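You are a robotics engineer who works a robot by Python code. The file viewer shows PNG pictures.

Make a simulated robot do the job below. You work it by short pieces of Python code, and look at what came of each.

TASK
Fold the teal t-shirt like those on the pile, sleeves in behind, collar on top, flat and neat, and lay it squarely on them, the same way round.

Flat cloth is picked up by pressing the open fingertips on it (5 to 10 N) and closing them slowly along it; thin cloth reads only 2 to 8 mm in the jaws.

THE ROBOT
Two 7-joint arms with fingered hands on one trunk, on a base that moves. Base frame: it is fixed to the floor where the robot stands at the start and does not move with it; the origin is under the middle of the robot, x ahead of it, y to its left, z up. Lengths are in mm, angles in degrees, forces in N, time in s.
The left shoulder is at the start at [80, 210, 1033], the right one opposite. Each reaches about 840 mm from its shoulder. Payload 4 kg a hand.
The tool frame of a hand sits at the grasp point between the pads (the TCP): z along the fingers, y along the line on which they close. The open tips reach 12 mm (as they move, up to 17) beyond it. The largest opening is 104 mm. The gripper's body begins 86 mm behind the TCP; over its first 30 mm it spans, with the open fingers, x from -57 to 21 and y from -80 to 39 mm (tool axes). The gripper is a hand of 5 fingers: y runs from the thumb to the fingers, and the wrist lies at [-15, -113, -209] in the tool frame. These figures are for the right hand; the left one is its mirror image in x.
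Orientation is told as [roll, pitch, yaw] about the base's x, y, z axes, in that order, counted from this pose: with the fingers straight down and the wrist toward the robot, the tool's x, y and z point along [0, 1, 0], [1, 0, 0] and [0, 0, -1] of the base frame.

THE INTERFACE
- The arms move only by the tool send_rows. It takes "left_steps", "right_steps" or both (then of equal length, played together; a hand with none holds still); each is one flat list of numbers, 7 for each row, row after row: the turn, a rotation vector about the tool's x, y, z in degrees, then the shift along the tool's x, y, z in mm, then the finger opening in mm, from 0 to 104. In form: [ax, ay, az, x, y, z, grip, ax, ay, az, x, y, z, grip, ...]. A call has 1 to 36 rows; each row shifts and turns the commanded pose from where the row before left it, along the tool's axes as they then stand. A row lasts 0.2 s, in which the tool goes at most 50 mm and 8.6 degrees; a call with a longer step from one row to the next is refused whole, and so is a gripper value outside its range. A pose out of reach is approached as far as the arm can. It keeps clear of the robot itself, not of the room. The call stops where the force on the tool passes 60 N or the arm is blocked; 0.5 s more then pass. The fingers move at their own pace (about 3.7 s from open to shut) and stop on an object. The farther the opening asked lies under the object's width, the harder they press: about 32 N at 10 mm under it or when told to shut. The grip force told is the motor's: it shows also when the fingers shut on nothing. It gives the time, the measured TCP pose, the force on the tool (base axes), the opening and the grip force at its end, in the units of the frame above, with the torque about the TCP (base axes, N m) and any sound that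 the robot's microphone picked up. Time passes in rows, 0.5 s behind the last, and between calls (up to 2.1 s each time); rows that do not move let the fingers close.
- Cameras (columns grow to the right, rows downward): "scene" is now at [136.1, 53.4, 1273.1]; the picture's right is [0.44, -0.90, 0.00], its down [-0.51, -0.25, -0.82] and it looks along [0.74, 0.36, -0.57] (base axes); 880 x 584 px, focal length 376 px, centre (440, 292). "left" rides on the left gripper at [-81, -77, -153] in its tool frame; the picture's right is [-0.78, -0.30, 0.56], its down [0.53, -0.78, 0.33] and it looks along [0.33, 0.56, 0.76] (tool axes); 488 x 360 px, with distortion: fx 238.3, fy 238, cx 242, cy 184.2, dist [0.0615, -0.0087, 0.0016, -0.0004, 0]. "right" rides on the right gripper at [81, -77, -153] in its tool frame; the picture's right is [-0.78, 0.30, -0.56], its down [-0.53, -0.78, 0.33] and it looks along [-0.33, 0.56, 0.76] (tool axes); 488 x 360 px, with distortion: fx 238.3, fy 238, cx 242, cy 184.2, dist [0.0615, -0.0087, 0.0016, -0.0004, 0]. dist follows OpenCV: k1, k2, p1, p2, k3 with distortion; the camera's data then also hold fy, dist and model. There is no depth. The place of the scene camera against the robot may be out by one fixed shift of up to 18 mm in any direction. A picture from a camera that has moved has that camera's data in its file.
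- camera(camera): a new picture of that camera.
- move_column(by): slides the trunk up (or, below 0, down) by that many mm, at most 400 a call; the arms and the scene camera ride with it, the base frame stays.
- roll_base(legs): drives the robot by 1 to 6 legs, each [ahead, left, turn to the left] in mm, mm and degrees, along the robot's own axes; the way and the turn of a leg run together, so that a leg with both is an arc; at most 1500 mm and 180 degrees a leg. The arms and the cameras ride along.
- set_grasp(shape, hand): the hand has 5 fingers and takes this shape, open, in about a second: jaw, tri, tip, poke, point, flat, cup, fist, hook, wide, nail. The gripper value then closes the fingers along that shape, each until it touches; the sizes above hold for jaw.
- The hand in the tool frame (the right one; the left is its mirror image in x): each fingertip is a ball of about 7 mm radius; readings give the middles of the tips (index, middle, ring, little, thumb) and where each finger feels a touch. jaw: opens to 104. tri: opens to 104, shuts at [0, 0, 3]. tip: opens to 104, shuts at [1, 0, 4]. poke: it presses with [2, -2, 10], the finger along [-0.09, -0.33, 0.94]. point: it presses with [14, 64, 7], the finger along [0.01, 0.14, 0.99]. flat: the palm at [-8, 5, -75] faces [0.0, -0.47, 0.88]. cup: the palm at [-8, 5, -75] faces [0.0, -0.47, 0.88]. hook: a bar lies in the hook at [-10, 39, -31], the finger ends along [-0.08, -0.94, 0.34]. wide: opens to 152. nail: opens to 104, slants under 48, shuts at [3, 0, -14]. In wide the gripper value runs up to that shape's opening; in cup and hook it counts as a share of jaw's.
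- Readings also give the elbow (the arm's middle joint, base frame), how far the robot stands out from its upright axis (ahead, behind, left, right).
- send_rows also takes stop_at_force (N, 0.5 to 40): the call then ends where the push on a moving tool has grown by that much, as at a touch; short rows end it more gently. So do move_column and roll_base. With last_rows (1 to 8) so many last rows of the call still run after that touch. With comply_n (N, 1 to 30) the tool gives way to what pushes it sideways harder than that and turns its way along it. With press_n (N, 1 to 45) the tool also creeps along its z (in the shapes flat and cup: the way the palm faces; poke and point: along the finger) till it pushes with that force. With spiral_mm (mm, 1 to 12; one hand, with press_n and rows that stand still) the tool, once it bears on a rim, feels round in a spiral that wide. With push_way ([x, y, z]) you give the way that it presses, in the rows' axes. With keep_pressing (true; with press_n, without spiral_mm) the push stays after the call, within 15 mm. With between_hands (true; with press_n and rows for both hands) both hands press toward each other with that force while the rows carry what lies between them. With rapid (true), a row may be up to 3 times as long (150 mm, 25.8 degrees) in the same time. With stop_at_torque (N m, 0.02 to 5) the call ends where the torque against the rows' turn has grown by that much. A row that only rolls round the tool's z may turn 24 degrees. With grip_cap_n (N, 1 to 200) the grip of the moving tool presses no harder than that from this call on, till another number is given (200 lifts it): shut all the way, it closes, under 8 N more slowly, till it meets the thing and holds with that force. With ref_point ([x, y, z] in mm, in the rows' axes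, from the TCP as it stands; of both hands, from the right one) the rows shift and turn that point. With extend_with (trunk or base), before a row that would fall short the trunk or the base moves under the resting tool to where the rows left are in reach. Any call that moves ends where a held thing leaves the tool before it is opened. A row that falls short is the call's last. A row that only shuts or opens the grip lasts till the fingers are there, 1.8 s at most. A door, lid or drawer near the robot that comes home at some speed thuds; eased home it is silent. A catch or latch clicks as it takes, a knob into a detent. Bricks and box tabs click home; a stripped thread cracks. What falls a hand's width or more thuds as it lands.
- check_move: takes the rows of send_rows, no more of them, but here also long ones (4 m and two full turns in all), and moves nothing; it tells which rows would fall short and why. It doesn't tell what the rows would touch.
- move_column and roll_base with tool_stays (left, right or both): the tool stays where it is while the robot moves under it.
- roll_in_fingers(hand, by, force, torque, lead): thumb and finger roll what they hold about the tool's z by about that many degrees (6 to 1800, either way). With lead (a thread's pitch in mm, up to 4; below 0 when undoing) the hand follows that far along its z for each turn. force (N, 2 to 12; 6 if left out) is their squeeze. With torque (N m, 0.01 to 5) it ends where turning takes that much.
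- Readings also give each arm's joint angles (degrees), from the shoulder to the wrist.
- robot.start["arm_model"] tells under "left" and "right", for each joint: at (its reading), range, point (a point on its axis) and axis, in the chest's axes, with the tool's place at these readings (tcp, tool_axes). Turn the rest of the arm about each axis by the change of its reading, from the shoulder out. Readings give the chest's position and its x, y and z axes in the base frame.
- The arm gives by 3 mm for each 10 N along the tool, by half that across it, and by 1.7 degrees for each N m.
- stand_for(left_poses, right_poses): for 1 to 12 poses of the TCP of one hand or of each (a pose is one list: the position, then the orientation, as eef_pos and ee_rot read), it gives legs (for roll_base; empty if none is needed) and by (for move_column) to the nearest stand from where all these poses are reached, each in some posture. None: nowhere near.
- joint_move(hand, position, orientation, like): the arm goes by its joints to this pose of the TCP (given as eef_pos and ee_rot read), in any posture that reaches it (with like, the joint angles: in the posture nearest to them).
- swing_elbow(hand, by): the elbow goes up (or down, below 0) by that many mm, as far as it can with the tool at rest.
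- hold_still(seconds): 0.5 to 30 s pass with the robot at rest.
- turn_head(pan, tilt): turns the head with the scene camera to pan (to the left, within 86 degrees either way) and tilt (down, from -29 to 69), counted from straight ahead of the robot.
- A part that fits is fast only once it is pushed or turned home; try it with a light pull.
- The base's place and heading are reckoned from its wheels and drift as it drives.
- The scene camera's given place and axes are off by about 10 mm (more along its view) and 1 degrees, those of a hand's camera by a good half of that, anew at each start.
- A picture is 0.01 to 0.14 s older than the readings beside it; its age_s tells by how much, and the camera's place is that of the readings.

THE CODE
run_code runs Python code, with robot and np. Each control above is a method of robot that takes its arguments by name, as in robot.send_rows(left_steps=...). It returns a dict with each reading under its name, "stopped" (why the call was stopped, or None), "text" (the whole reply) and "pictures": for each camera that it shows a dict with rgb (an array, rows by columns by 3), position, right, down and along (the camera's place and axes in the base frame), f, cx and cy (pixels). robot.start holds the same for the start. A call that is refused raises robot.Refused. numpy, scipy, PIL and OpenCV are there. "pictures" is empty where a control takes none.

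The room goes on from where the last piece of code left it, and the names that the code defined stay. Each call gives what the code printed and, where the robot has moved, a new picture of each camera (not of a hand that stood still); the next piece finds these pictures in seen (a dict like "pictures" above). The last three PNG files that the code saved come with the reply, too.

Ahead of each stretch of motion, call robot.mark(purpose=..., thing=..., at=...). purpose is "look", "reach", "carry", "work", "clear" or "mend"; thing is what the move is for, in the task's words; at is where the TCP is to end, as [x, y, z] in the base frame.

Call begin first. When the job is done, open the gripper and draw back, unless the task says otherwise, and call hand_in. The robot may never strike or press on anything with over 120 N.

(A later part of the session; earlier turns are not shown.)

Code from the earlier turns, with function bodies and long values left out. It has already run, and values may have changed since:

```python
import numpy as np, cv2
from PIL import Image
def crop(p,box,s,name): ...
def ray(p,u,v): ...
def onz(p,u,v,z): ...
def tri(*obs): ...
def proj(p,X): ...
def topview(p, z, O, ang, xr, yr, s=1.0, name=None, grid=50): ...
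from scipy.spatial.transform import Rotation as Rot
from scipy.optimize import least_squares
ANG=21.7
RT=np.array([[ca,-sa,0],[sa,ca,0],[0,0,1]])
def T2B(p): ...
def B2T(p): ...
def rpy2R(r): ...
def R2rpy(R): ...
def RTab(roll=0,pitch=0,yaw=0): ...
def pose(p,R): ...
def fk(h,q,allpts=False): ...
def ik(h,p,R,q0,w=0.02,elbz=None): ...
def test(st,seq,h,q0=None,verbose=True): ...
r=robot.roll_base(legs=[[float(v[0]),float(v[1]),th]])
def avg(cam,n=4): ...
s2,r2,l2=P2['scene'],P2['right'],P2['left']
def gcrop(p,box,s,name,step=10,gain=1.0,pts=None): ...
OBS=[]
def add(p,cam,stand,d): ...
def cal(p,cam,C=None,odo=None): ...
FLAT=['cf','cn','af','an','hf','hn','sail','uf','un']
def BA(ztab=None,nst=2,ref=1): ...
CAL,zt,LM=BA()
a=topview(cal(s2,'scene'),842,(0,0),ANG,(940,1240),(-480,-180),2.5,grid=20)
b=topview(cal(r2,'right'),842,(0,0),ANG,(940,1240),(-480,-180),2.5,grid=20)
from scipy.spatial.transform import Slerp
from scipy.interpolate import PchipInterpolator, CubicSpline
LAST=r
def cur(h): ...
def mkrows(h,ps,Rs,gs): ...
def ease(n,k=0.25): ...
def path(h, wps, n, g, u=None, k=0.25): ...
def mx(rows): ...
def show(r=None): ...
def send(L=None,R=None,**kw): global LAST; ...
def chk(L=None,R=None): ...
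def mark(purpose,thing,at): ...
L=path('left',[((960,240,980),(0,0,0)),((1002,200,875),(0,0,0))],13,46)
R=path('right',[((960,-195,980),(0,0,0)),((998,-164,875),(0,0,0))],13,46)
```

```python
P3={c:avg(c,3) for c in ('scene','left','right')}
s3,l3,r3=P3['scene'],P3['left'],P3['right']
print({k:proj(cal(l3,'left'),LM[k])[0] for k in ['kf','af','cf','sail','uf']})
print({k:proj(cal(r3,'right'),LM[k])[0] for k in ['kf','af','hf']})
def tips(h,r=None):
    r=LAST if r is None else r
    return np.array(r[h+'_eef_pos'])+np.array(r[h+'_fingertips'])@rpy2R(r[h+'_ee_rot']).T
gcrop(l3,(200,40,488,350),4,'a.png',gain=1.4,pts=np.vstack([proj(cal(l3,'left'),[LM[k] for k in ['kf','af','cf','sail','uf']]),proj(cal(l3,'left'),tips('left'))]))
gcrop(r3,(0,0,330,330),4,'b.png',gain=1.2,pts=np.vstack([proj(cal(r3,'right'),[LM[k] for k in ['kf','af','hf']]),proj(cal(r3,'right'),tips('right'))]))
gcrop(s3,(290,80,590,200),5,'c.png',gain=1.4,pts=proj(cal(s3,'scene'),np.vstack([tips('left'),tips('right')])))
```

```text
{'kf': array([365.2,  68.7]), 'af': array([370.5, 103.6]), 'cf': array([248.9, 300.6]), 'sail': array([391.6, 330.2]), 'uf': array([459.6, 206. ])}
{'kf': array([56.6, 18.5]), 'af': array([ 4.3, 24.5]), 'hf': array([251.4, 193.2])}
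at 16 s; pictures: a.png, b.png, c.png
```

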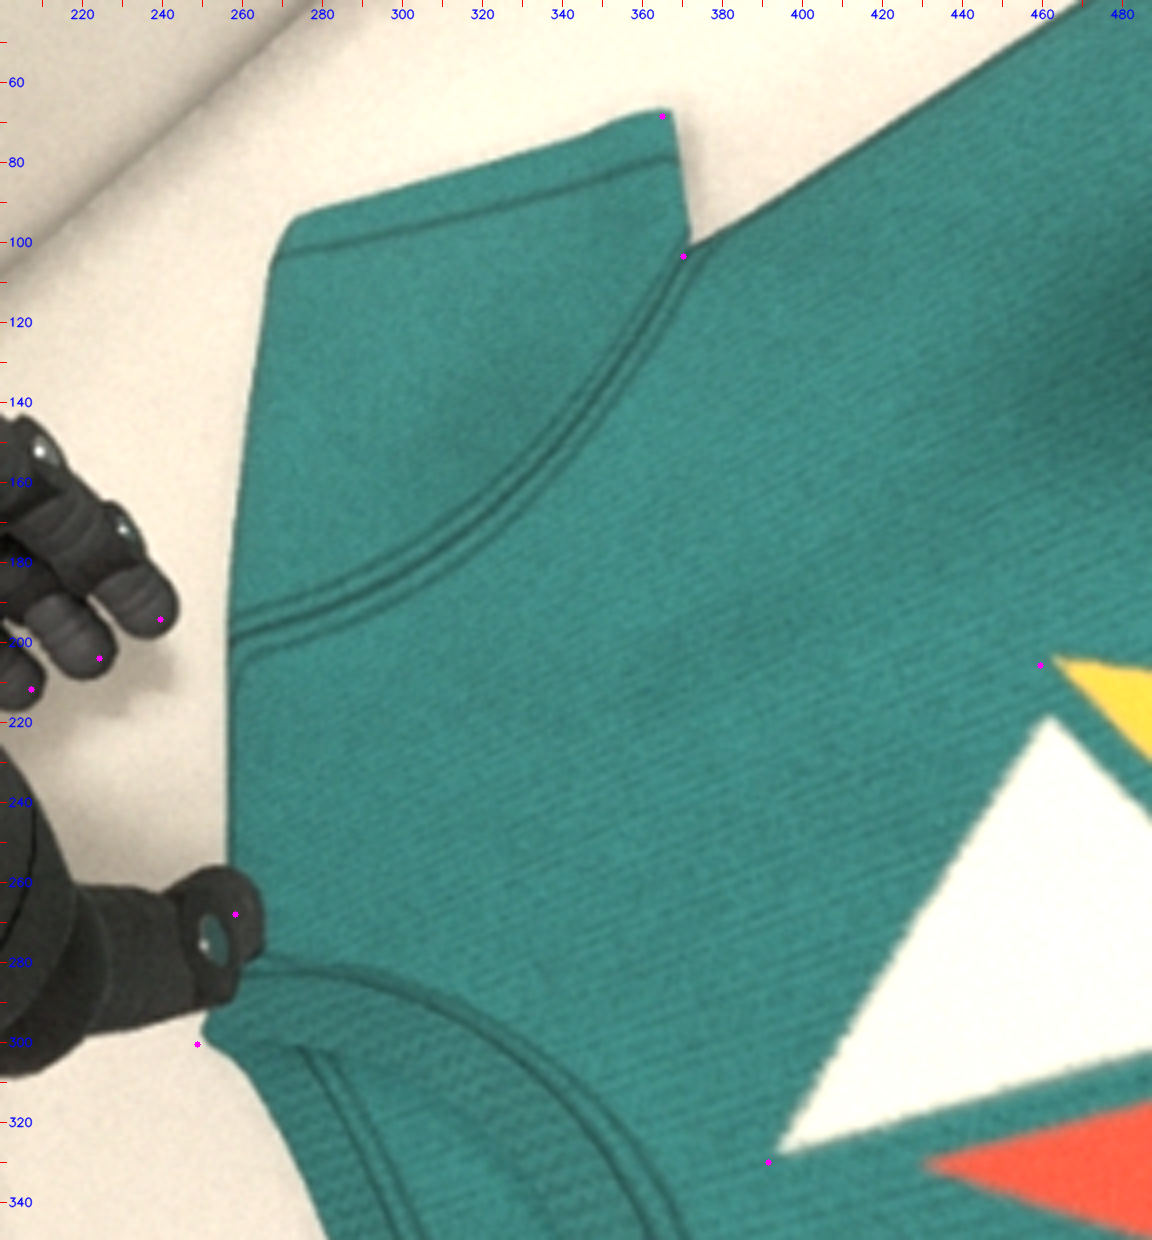

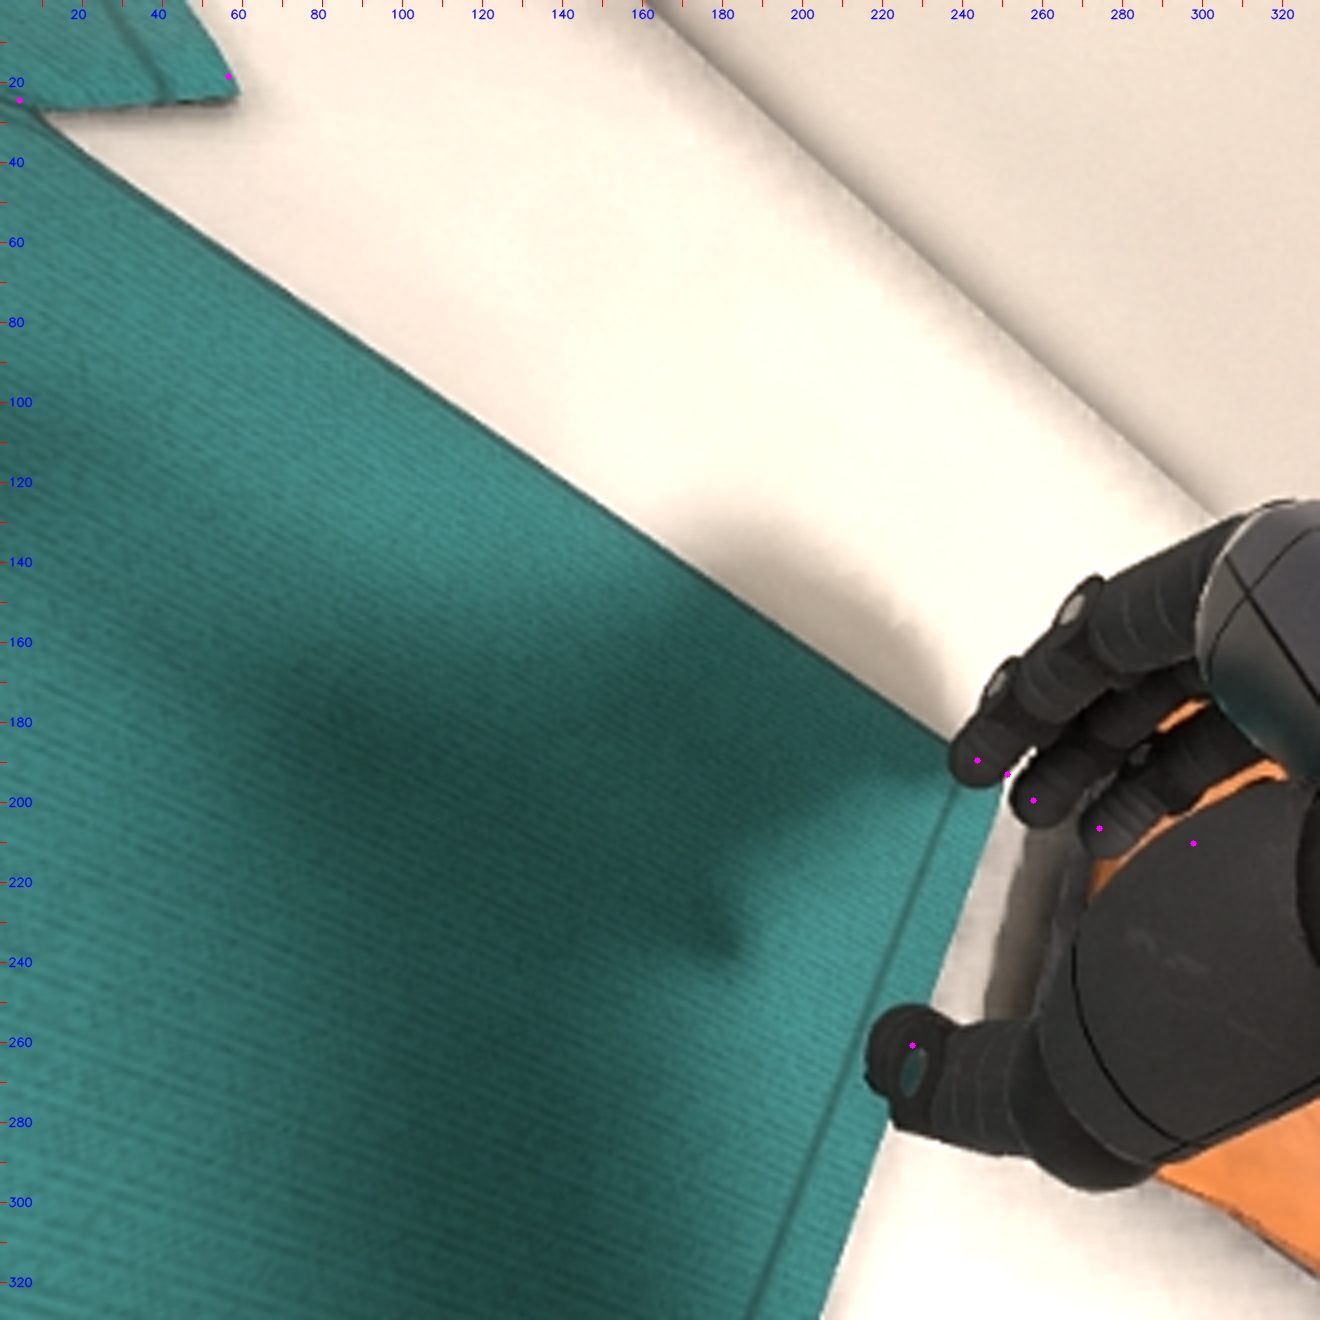

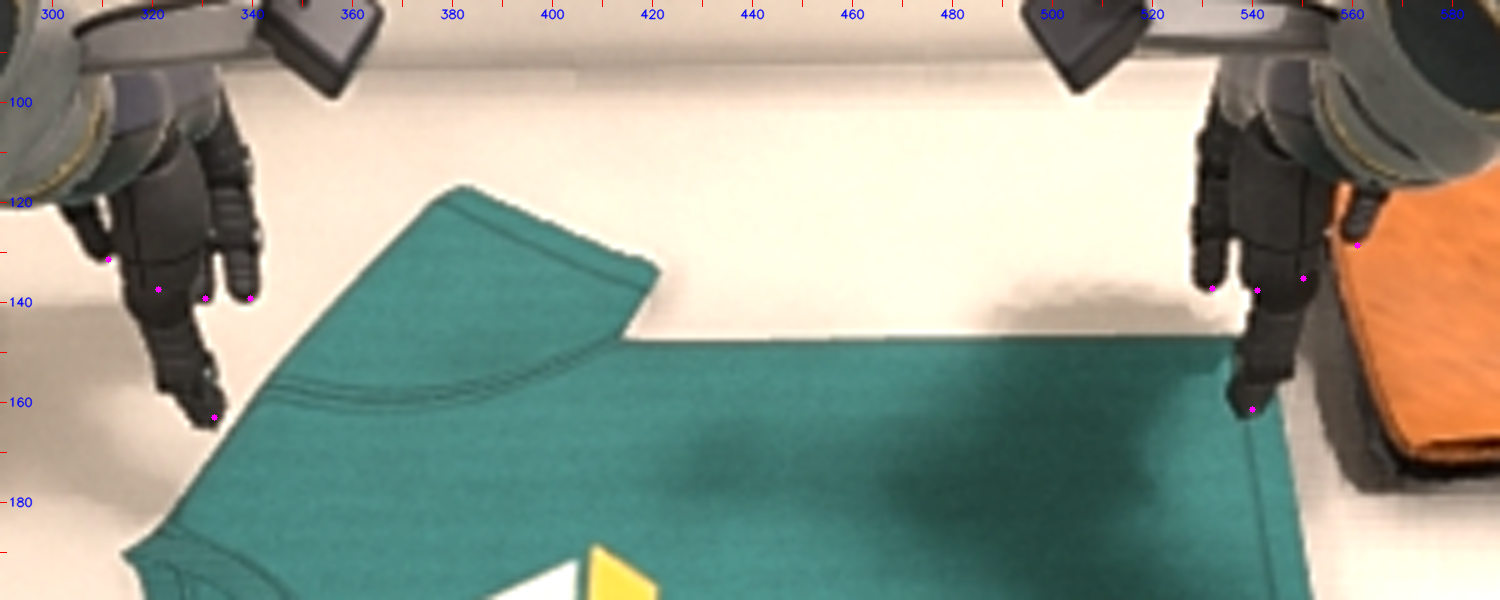

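```python
add(l3,'left',1,dict(kf=(367.3,66.5),af=(372,101),cf=(249.5,298),sail=(393.3,328.5),uf=(461.5,203.3)))
add(r3,'right',1,dict(kf=(59.5,23.5),af=(10,27.5)))
tl_,tr_=tips('left'),tips('right')
KN=[(l3,'left',tl_[0],(237,192)),(l3,'left',tl_[1],(220.5,201.5)),(l3,'left',tl_[4],(255,266.3)),(r3,'right',tr_[0],(244,188.8)),(r3,'right',tr_[1],(259.8,198.8)),(r3,'right',tr_[4],(227.3,261.3)),
(s3,'scene',tl_[0],(338.3,136.1)),(s3,'scene',tl_[4],(330.7,161.7)),(s3,'scene',tr_[0],(531.5,134.3)),(s3,'scene',tr_[4],(539.5,159.3))]
def BA(ztab=None,nst=2,ref=1):
    names=sorted({o[3] for o in OBS});X0=[]
    for n in names:
        o=[o for o in OBS if o[3]==n][0];X0.append(onz(o[0],*o[4],803))
    def un(x):
        C={'scene':x[:6],'left':x[6:12],'right':x[12:18],'sh':x[18:21]}
        od=x[22:22+3*nst].reshape(-1,3)
        return C,x[21],od,dict(zip(names,x[22+3*nst:].reshape(-1,3)))
    def f(x):
        C,z,od,X=un(x);e=[];cache={}
        for p,cam,st,k,uv in OBS:
            if id(p) not in cache: cache[id(p)]=cal(p,cam,C,od[st])
            e+=list((proj(cache[id(p)],X[k])[0]-uv)/0.6)
        for p,cam,Xk,uv in KN: e+=list((proj(cal(p,cam,C),Xk)[0]-uv)/1.0)
        e+=list(C['scene']/[.8,.8,.8,6,6,10])+list(C['left']/[.45,.45,.45,3,3,5])+list(C['right']/[.45,.45,.45,3,3,5])+list(C['sh']/9)
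        for i in range(nst): e+=list(od[i]/([.01,.01,.001] if i==ref else [6,6,.4]))
        for k in FLAT: e.append((X[k][2]-z-3)/1.0)
        for k in ('tl','tr'): e.append((X[k][2]-z)/0.5)
        if ztab is not None: e.append((z-ztab)/0.5)
        return e
    x0=np.r_[np.zeros(21),800,np.zeros(3*nst),np.ravel(X0)]
    r=least_squares(f,x0,x_scale='jac');C,z,od,X=un(r.x)
    res=r.fun[:2*len(OBS)].reshape(-1,2)*.6
    print('rms',np.sqrt((res**2).mean()),'z',z,'odo',od.round(2).tolist());print({k:v.round(2).tolist() for k,v in C.items()})
    print('tips',r.fun[2*len(OBS):2*len(OBS)+2*len(KN)])
    for o,e in zip(OBS,res):
        if np.abs(e).max()>1.2: print('  out',o[1:4],e)
    return C,z,X
CAL,zt,LM=BA()
for k,v in LM.items(): print(k,B2T(v))
def tv(p,cam,z,ar,lr,s,pts=None,grid=20,gain=1.2):
    q=cal(p,cam);q['rgb']=np.clip(p['rgb'].astype(float)*gain,0,255).astype(np.uint8)
    im=topview(q,z,(0,0),ANG,ar,lr,s,grid=grid)
    if pts is not None:
        for a,l in np.array(pts)[:,:2]: cv2.circle(im,(int((lr[1]-l)*s),int((ar[1]-a)*s)),int(7*s),(255,0,255),1)
    return im
a=tv(l3,'left',zt+3,(900,1180),(40,280),2.5,[B2T(t) for t in tl_]);b=tv(r3,'right',zt+3,(900,1180),(-260,-20),2.5,[B2T(t) for t in tr_])
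Image.fromarray(np.hstack([a,b])).save('a.png')
```

```text
rms 0.3798122168975461 z 802.8111787791422 odo [[1.0, 2.55, 0.02], [-0.0, -0.0, -0.0]]
{'scene': [-0.32, -0.78, 0.88, -7.55, 2.95, -8.05], 'left': [0.09, 0.04, -0.31, 1.16, 4.18, 8.39], 'right': [-0.45, 0.06, 0.47, 1.4, 3.22, -0.85], 'sh': [5.21, -5.28, -1.55]}
tips [-0.5 -0.3  0.6  0.3 -0.   0.5  0.5  0.2 -1.3  0.4  0.8 -0.7 -0.1  1.   0.2 -0.8 -0.1  0.6 -0.  -0.3]
af [1078.1   62.6  805.4]
an [742.9  66.5 805.9]
cf [966.4 251.4 805.5]
cn [858.5 252.  805.1]
hf [1071.9 -199.5  805.6]
hn [ 740.2 -194.1  807. ]
kf [1111.5   46.4  809.7]
kn [707.6  51.7 806. ]
pb [ 976.5 -424.5  810.3]
pf [1118.8 -441.5  834.6]
pn [1017.4 -442.   835.8]
sail [912.8 150.3 806.5]
tl [583.6 347.7 802.7]
tr [ 572.7 -544.7  802.6]
uf [965.4  70.  806.6]
un [854.9  71.9 805.9]
at 16 s; pictures: a.png
```

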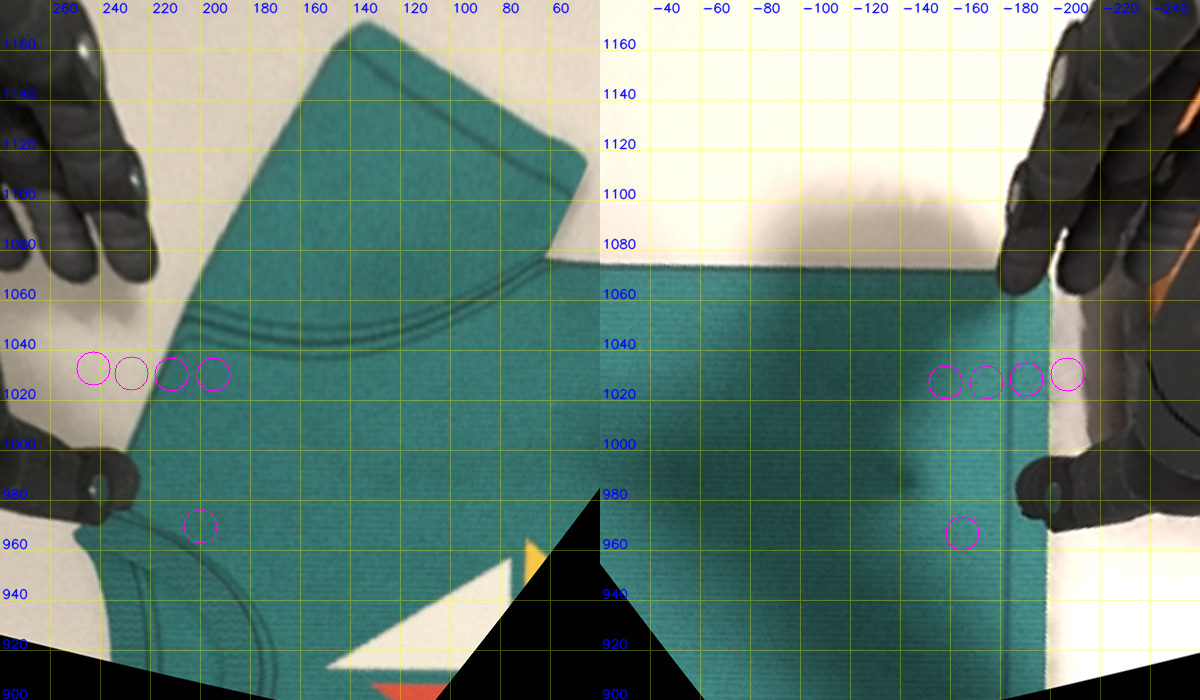

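```python
mark("reach","teal t-shirt",(1003,197,815))
L=path('left',[((1003.5,197,826),(0,0,0))],4,46);R=path('right',[((998.5,-168,826),(0,0,0))],4,46)
send(L,R)
still=lambda g,n=1:[0,0,0,0,0,0,float(g)]*n
send(still(46,7),still(46,7),press_n=7)
print(LAST['text'])
```

```text
t 17.1 stopped None chest [ 351.7    0.3 1151.7]
left [1004.2  196.3  825.3] [-0.1  0.  -0. ] F [ 0.7 -0.4 -0.8] w 45.8 gf 0.1 q [ 35.  71. -87.  68.  48. -56.  41.] elb [ 646.  391. 1052.]
right [ 999.2 -167.8  825.9] [0.1 0.1 0.1] F [ 0.3 -1.9  0.7] w 45.5 gf 0.0 q [ 33.  70. -87.  70.  45. -58.  45.] elb [ 655. -379. 1051.]
t 18.8 stopped None chest [ 350.4    0.1 1151.8]
left [1004.   196.5  813.1] [-0.1 -0.1  0.1] F [ 1.5 -0.7  7. ] w 46.0 gf 0.1 q [ 35.  69. -87.  67.  46. -54.  41.] elb [ 645.  388. 1045.]
right [ 998.4 -168.2  813.4] [0.1 0.  0.1] F [ 0.9 -0.8  2.5] w 45.5 gf 0.0 q [ 33.  69. -87.  69.  44. -56.  46.] elb [ 654. -377. 1044.]
    left_mean force: [1.49, -0.23, 2.66]
    right_mean force: [0.63, -0.5, 1.17]
t: 18.8
left_eef_pos: [860.2, 553.8, 813.1]
left_ee_rot: [-0.1, -0.1, 21.8]
left_force: [1.7, -0.1, 7.0]
left_mean force: [1.49, -0.23, 2.66]
left_ft_torque: [-0.05, 0.48, 0.13]
left_gripper_width: 46.0
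left_grasp_force: 0.1
left_shape: jaw
left_fingertips: [[-5.4, 29.8, 4.1], [11.1, 29.7, 3.6], [27.2, 30.2, -0.6], [42.3, 32.3, -12.3], [-0.1, -30.9, 3.3]]
left_joint angles: [35.0, 69.2, -87.1, 67.1, 46.2, -54.2, 41.1]
left_elbow: [456.0, 599.0, 1045.0]
right_eef_pos: [989.8, 212.9, 813.4]
right_ee_rot: [0.1, 0.0, 21.8]
right_force: [1.1, -0.4, 2.5]
right_mean force: [0.63, -0.5, 1.17]
right_ft_torque: [0.11, -0.11, 0.26]
right_gripper_width: 45.5
right_grasp_force: 0.0
right_shape: jaw
right_fingertips: [[6.1, 30.2, 3.3], [-10.6, 30.2, 4.3], [-26.5, 31.1, 0.4], [-42.9, 33.0, -12.0], [-0.9, -30.3, 3.5]]
right_joint angles: [32.7, 69.1, -87.4, 68.7, 44.0, -56.3, 45.5]
right_elbow: [747.0, -109.0, 1044.0]
left joints allow a turn about the tool's z of: [80.0, -90.0]
right joints allow a turn about the tool's z of: [90.0, -80.0]
trunk travel left (down, up): [-527.0, 313.0]
robot x, y, heading: [324.0, 130.7, 21.6]
stands out: [720.0, 270.0, 460.0, 450.0]
chest position: [325.5, 129.6, 1151.8]
chest axes: [[0.9283, 0.3719, -0.0021], [-0.3719, 0.9283, 0.0002], [0.002, 0.0006, 1.0]]
head pan, tilt: [0.0, 62.0]
at 19 s; pictures: scene, right, left
```

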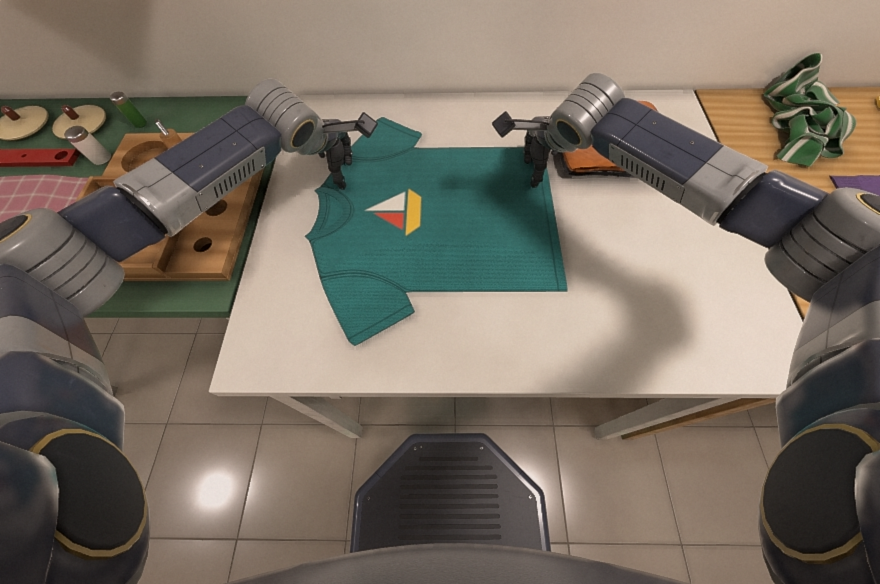

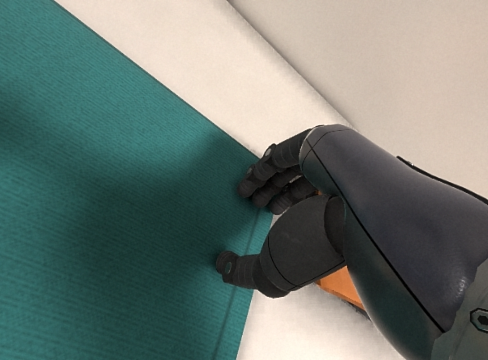

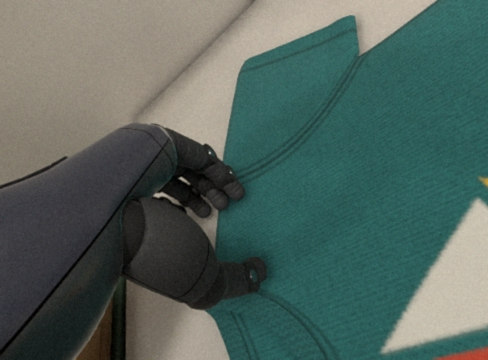

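```python
mark("work","teal t-shirt",(1003,197,813))
rows=still(46,3)+sum([still(g) for g in (40,34,28,22,16,0,0)],[])
send(rows,rows,press_n=7)
print(LAST['left_fingertips'],LAST['right_fingertips'])
def hands(box_l=(150,120,370,340),box_r=(120,120,340,340),s=3.2,name='h.png',n=2):
    out=[]
    for c,b,g in(('left',box_l,1.6),('right',box_r,1.35)):
        p=avg(c,n);x0,y0,x1,y1=b
        out.append(cv2.resize(np.clip(p['rgb'][y0:y1,x0:x1].astype(float)*g,0,255).astype(np.uint8),None,fx=s,fy=s,interpolation=cv2.INTER_CUBIC))
    Image.fromarray(np.hstack(out)).save(name)
hands()
```

```text
t 23.6 stopped stopped in row 10 (left hand): the held thing left the tool; the commanded pose is now the measured one chest [ 350.4   -0.1 1151.6]
left [1005.4  195.8  812.7] [-0.3 -0.5  0.1] F [-0.1  0.9  5.5] w 0.0 gf 0.0 q [ 35.  69. -87.  67.  46. -54.  41.] elb [ 645.  387. 1043.]
right [1000.6 -168.6  811.9] [ 0.1 -0.4  0.1] F [0.9 0.2 4.8] w 4.4 gf 32.3 q [ 33.  69. -87.  68.  43. -56.  45.] elb [ 653. -376. 1042.]
    left_mean force: [1.89, -0.57, 6.25]
    right_mean force: [0.84, -0.45, 6.23]
[[-6.6, 4.6, 4.1], [11.6, 3.6, 2.6], [26.6, 1.7, 0.6], [43.0, 3.0, -12.8], [0.4, 10.1, -3.1]] [[6.7, 7.4, 3.4], [-9.7, 6.2, 2.2], [-27.8, 5.4, -0.2], [-43.1, 8.1, -13.0], [-0.1, 6.5, -3.3]]
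at 25 s; pictures: scene, right, left, h.png
```

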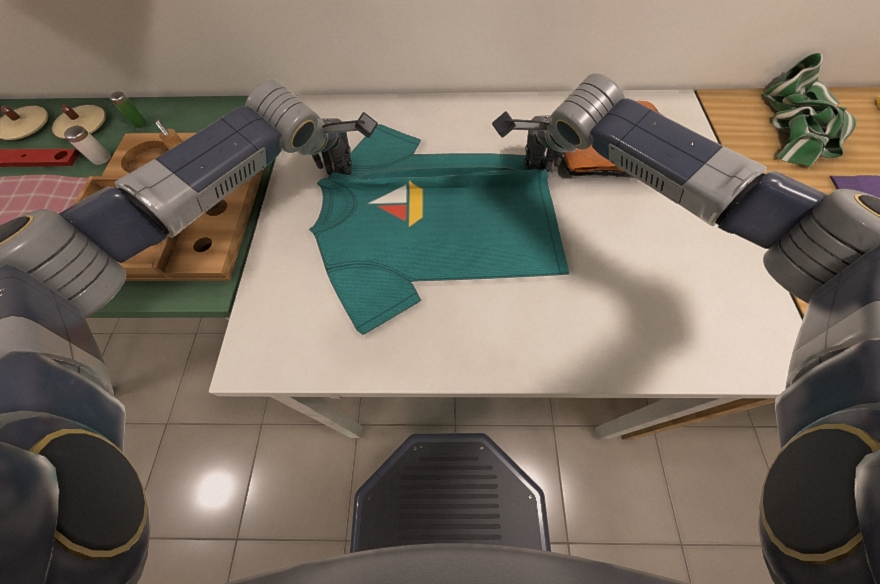

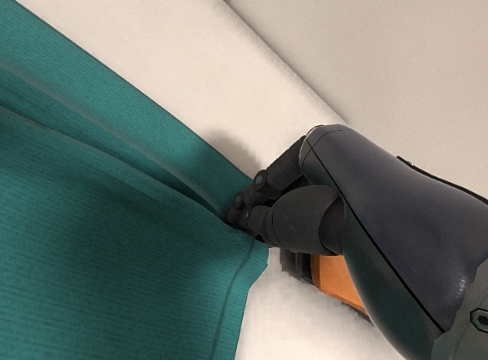

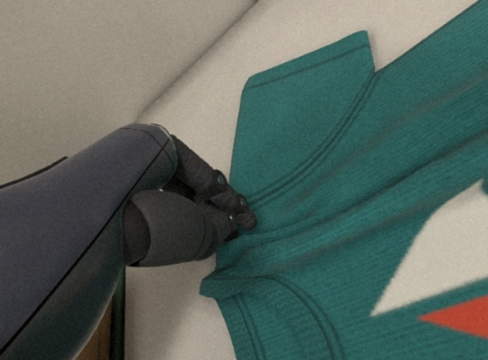

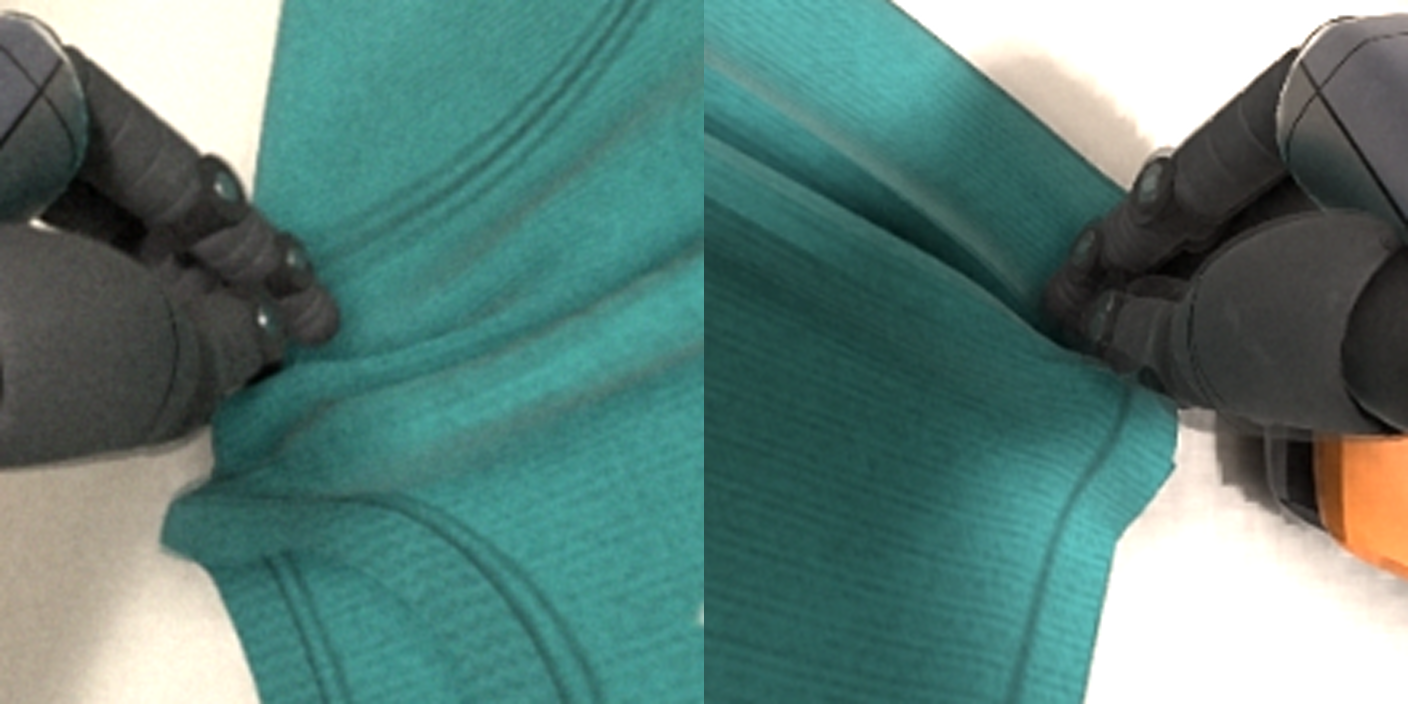

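```python
P4={c:avg(c,4) for c in ('scene','left','right')}
print(LAST['text'][:1500])
gcrop(P4['left'],(170,150,330,320),6.5,'a.png',gain=2.0,pts=proj(cal(P4['left'],'left'),tips('left')))
gcrop(P4['right'],(160,140,320,310),6.5,'b.png',gain=1.8,pts=proj(cal(P4['right'],'right'),tips('right')))
gcrop(P4['scene'],(295,115,585,245),5.2,'c.png',gain=1.6)
```

```text
t: 23.6
left_eef_pos: [861.7, 553.7, 812.7]
left_ee_rot: [-0.3, -0.5, 21.8]
left_force: [-0.4, 0.8, 5.5]
left_mean force: [1.89, -0.57, 6.25]
left_ft_torque: [-0.28, 0.16, -0.04]
left_gripper_width: 0.0
left_grasp_force: 0.0
left_shape: jaw
left_fingertips: [[-6.6, 4.6, 4.1], [11.6, 3.6, 2.6], [26.6, 1.7, 0.6], [43.0, 3.0, -12.8], [0.4, 10.1, -3.1]]
left_joint angles: [35.0, 68.9, -86.8, 67.0, 45.8, -53.9, 41.1]
left_elbow: [456.0, 598.0, 1043.0]
right_eef_pos: [992.0, 213.3, 811.9]
right_ee_rot: [0.1, -0.4, 21.8]
right_force: [0.8, 0.5, 4.8]
right_mean force: [0.84, -0.45, 6.23]
right_ft_torque: [-0.09, -0.07, 0.16]
right_gripper_width: 4.4
right_grasp_force: 32.3
right_shape: jaw
right_fingertips: [[6.7, 7.4, 3.4], [-9.7, 6.2, 2.2], [-27.8, 5.4, -0.2], [-43.1, 8.1, -13.0], [-0.1, 6.5, -3.3]]
right_joint angles: [32.6, 68.7, -87.1, 68.3, 43.4, -55.8, 45.4]
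right_elbow: [746.0, -108.0, 1042.0]
left joints allow a turn about the tool's z of: [80.0, -90.0]
right joints allow a turn about the tool's z of: [90.0, -80.0]
trunk travel left (down, up): [-527.0, 313.0]
robot x, y, heading: [324.0, 130.7, 21.6]
stands out: [700.0, 270.0, 460.0, 450.0]
chest position: [325.6, 129.5, 1151.6]
chest axes: [[0.9283, 0.3719, -0.0022], [-0.3719, 0.9283, 0.0002], [0.0021, 0.0006, 1.0]]
head pan, tilt: [0.0, 62.0]
stopped in row 10 (left hand): the held thing left the tool; the commanded pose is now the measured one
at 31 s; pictures: a.png, b.png, c.png
```

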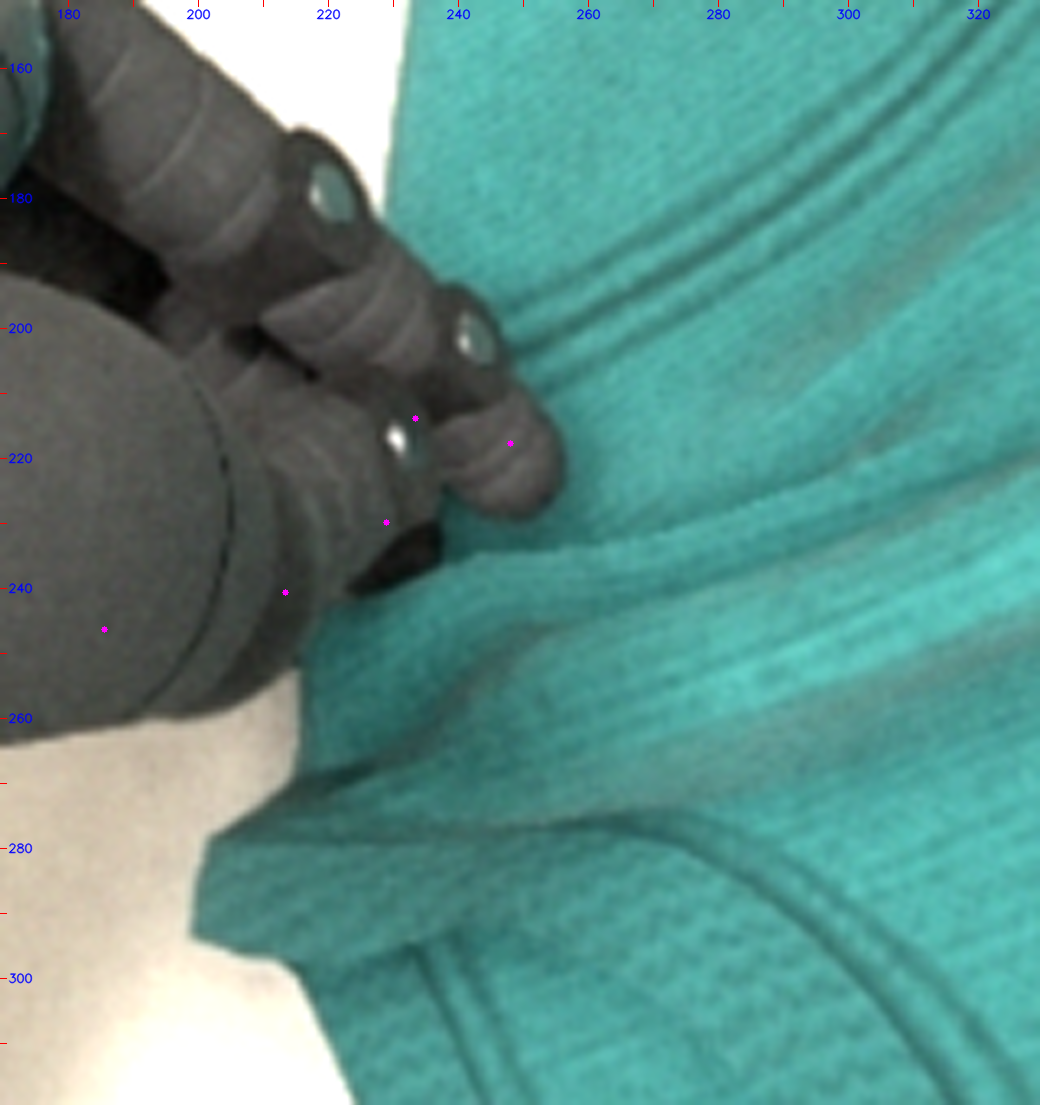

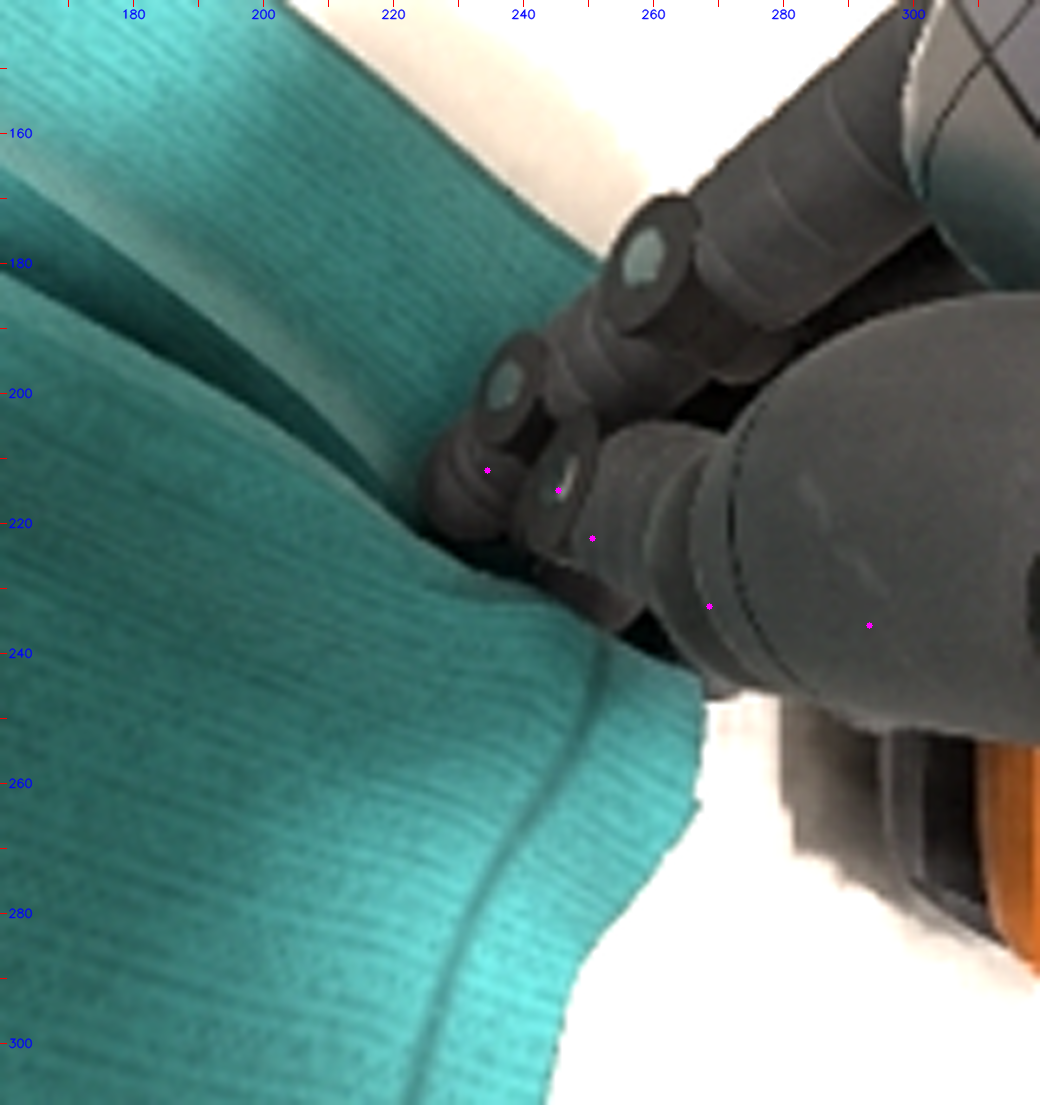

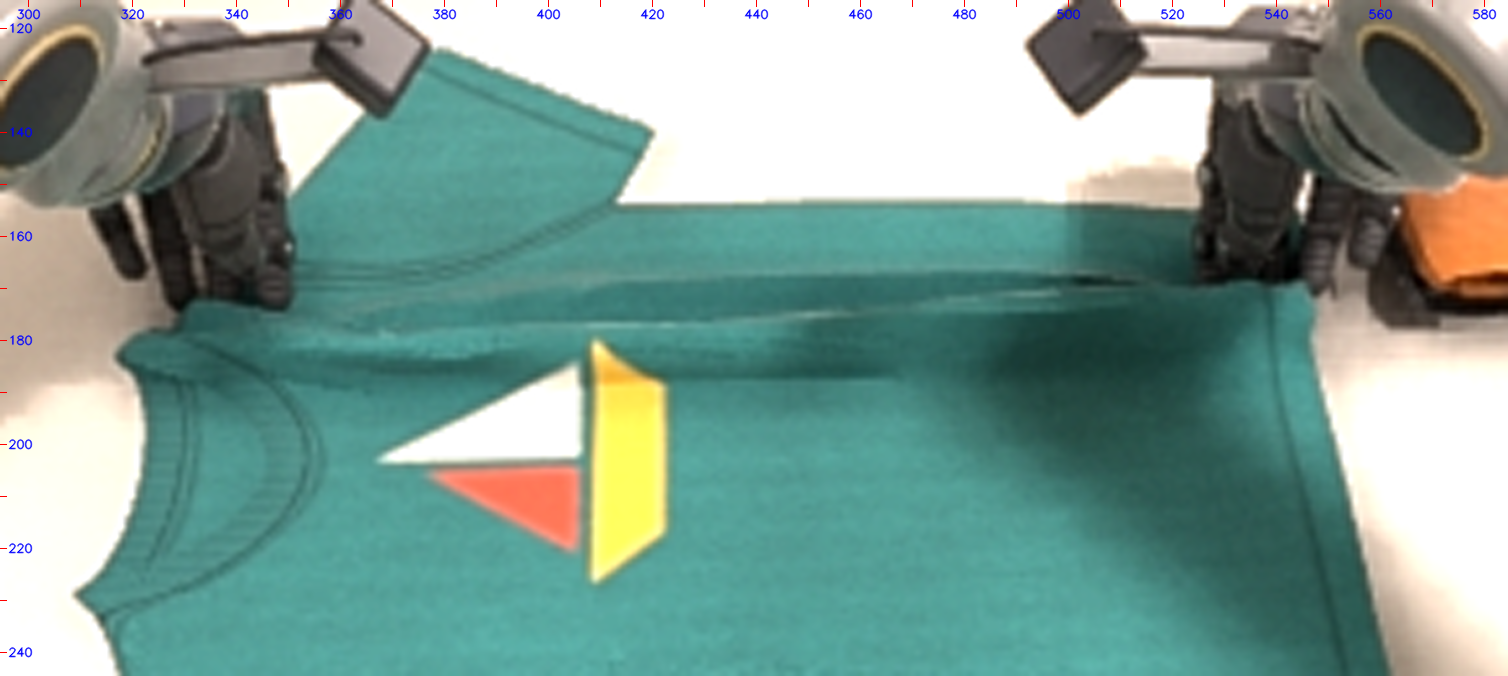

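```python
mark("work","teal t-shirt",(1003,197,845))
L=path('left',[((1004,197,845),(0,0,0))],4,0);R=path('right',[((999.5,-168,845),(0,0,0))],4,0)
send(L,R)
print(LAST['left_fingertips'],LAST['right_fingertips'])
hands()
```

```text
t 32.8 stopped None chest [ 351.7    0.3 1151.6]
left [1004.3  196.7  843.1] [-0.2  0.2 -0. ] F [ 0.6  0.3 -1.6] w 0.0 gf 8.9 q [ 35.  72. -84.  69.  48. -58.  40.] elb [ 647.  392. 1056.]
right [ 998.8 -167.8  843.2] [0.1 0.3 0.1] F [ 1.3 -1.1  0.5] w 0.0 gf 2.5 q [ 33.  72. -85.  71.  46. -60.  44.] elb [ 656. -380. 1055.]
[[-6.9, 3.4, 4.3], [11.7, 1.9, 3.2], [26.9, 2.3, -0.2], [43.2, 5.4, -11.9], [1.3, 10.5, -1.9]] [[7.7, 6.0, 4.4], [-11.2, 1.5, 2.9], [-28.2, 4.1, -0.2], [-42.1, 5.0, -11.6], [-0.7, 2.1, 0.0]]
at 34 s; pictures: scene, right, left, h.png
```

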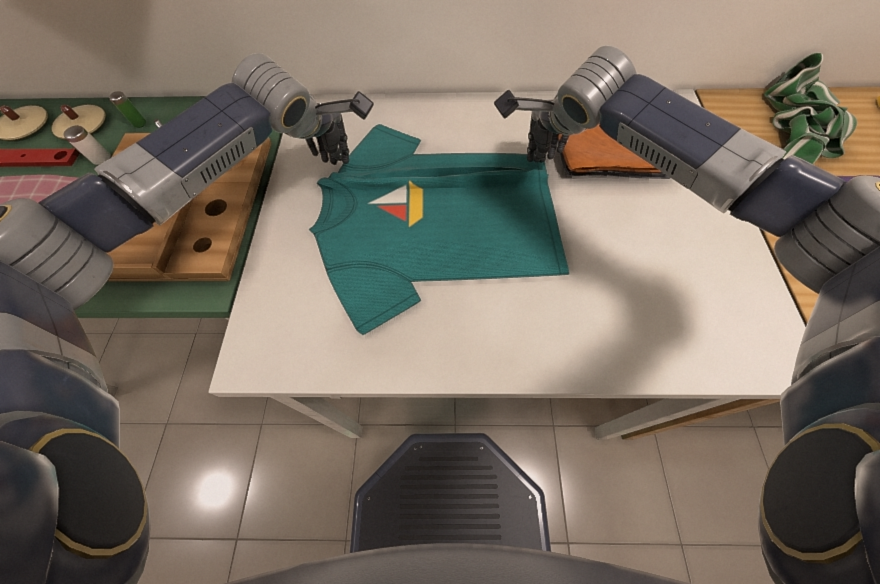

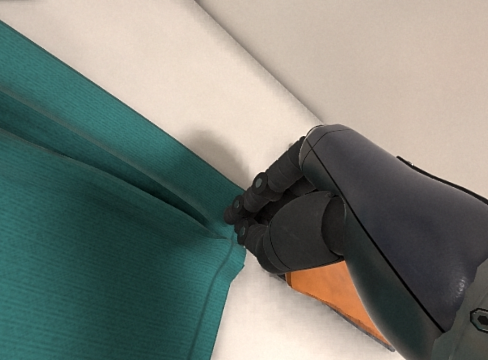

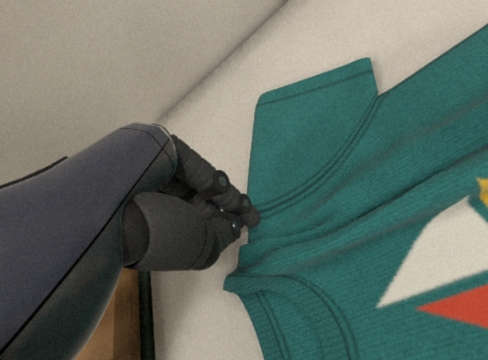

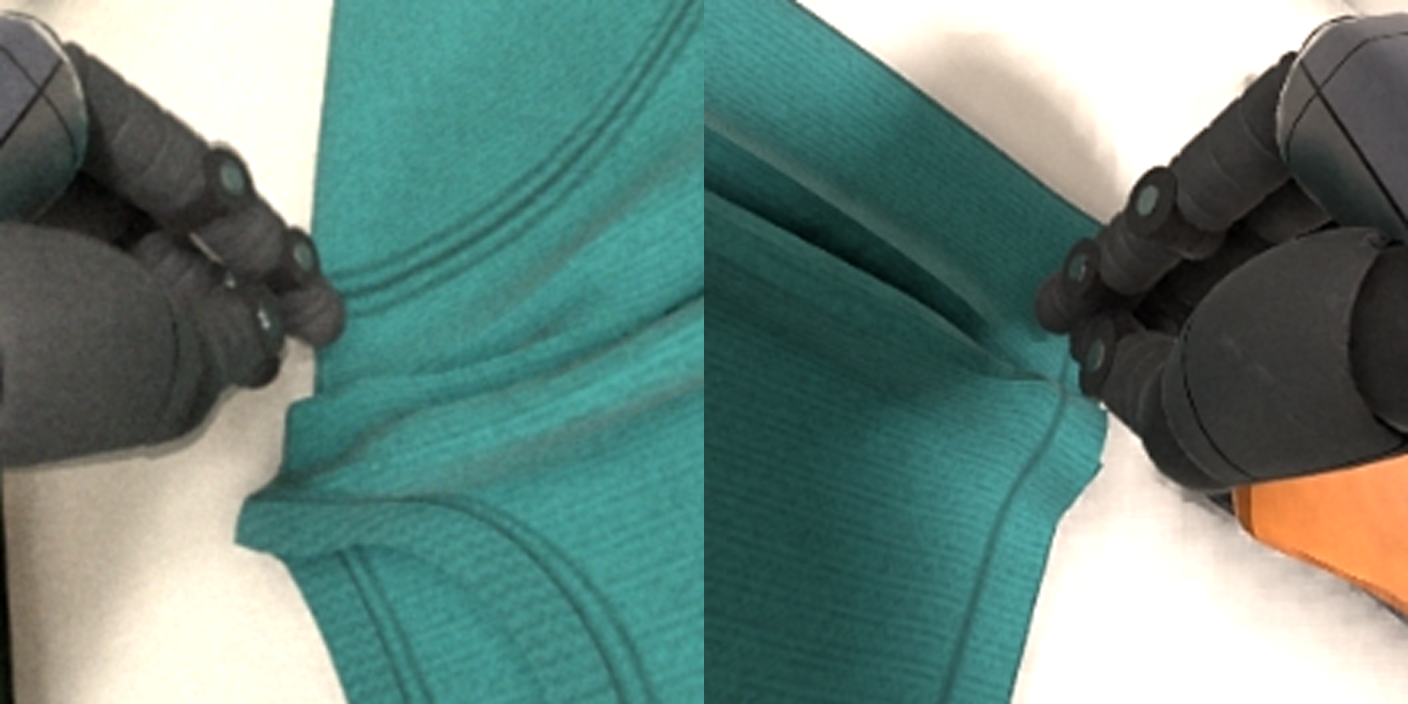

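```python
CAL,zt,LM=BA(ztab=801.5)
ZT=801.5
P5={c:avg(c,3) for c in ('scene','left','right')}
Image.fromarray(tv(P5['scene'],'scene',ZT+3,(640,1200),(-260,300),2.0,grid=20)).save('a.png')
a=tv(P5['left'],'left',ZT+3,(900,1180),(40,280),2.5);b=tv(P5['right'],'right',ZT+3,(900,1180),(-260,-20),2.5)
Image.fromarray(np.hstack([a,b])).save('b.png')
print({k:B2T(v) for k,v in LM.items()})
```

```text
rms 0.38070601826916267 z 801.6595405301142 odo [[0.56, 2.36, 0.02], [-0.0, -0.0, -0.0]]
{'scene': [-0.32, -0.78, 0.87, -7.65, 2.89, -8.17], 'left': [0.08, 0.03, -0.3, 1.22, 4.25, 9.13], 'right': [-0.45, 0.07, 0.45, 1.36, 3.3, -0.35], 'sh': [5.13, -5.3, -2.15]}
tips [-0.5 -0.4  0.5  0.3 -0.   0.7  0.5  0.2 -1.2  0.3  0.8 -0.6 -0.2  0.8  0.2 -1.  -0.   0.4  0.1 -0.5]
{'af': array([1078.7,   62.8,  804.3]), 'an': array([743.2,  66.6, 804.8]), 'cf': array([966.8, 251.8, 804.5]), 'cn': array([858.9, 252.4, 804. ]), 'hf': array([1072.7, -199.6,  804.4]), 'hn': array([ 740.4, -194.3,  805.8]), 'kf': array([1112.2,   46.5,  808.7]), 'kn': array([707.8,  51.8, 804.9]), 'pb': array([ 977. , -424.9,  809.3]), 'pf': array([1119.5, -442. ,  833.7]), 'pn': array([1018. , -442.4,  834.9]), 'sail': array([913.1, 150.6, 805.5]), 'tl': array([583.7, 348.2, 801.6]), 'tr': array([ 572.8, -545.3,  801.5]), 'uf': array([965.8,  70.2, 805.5]), 'un': array([855.4,  72.1, 804.8])}
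at 34 s; pictures: a.png, b.png
```

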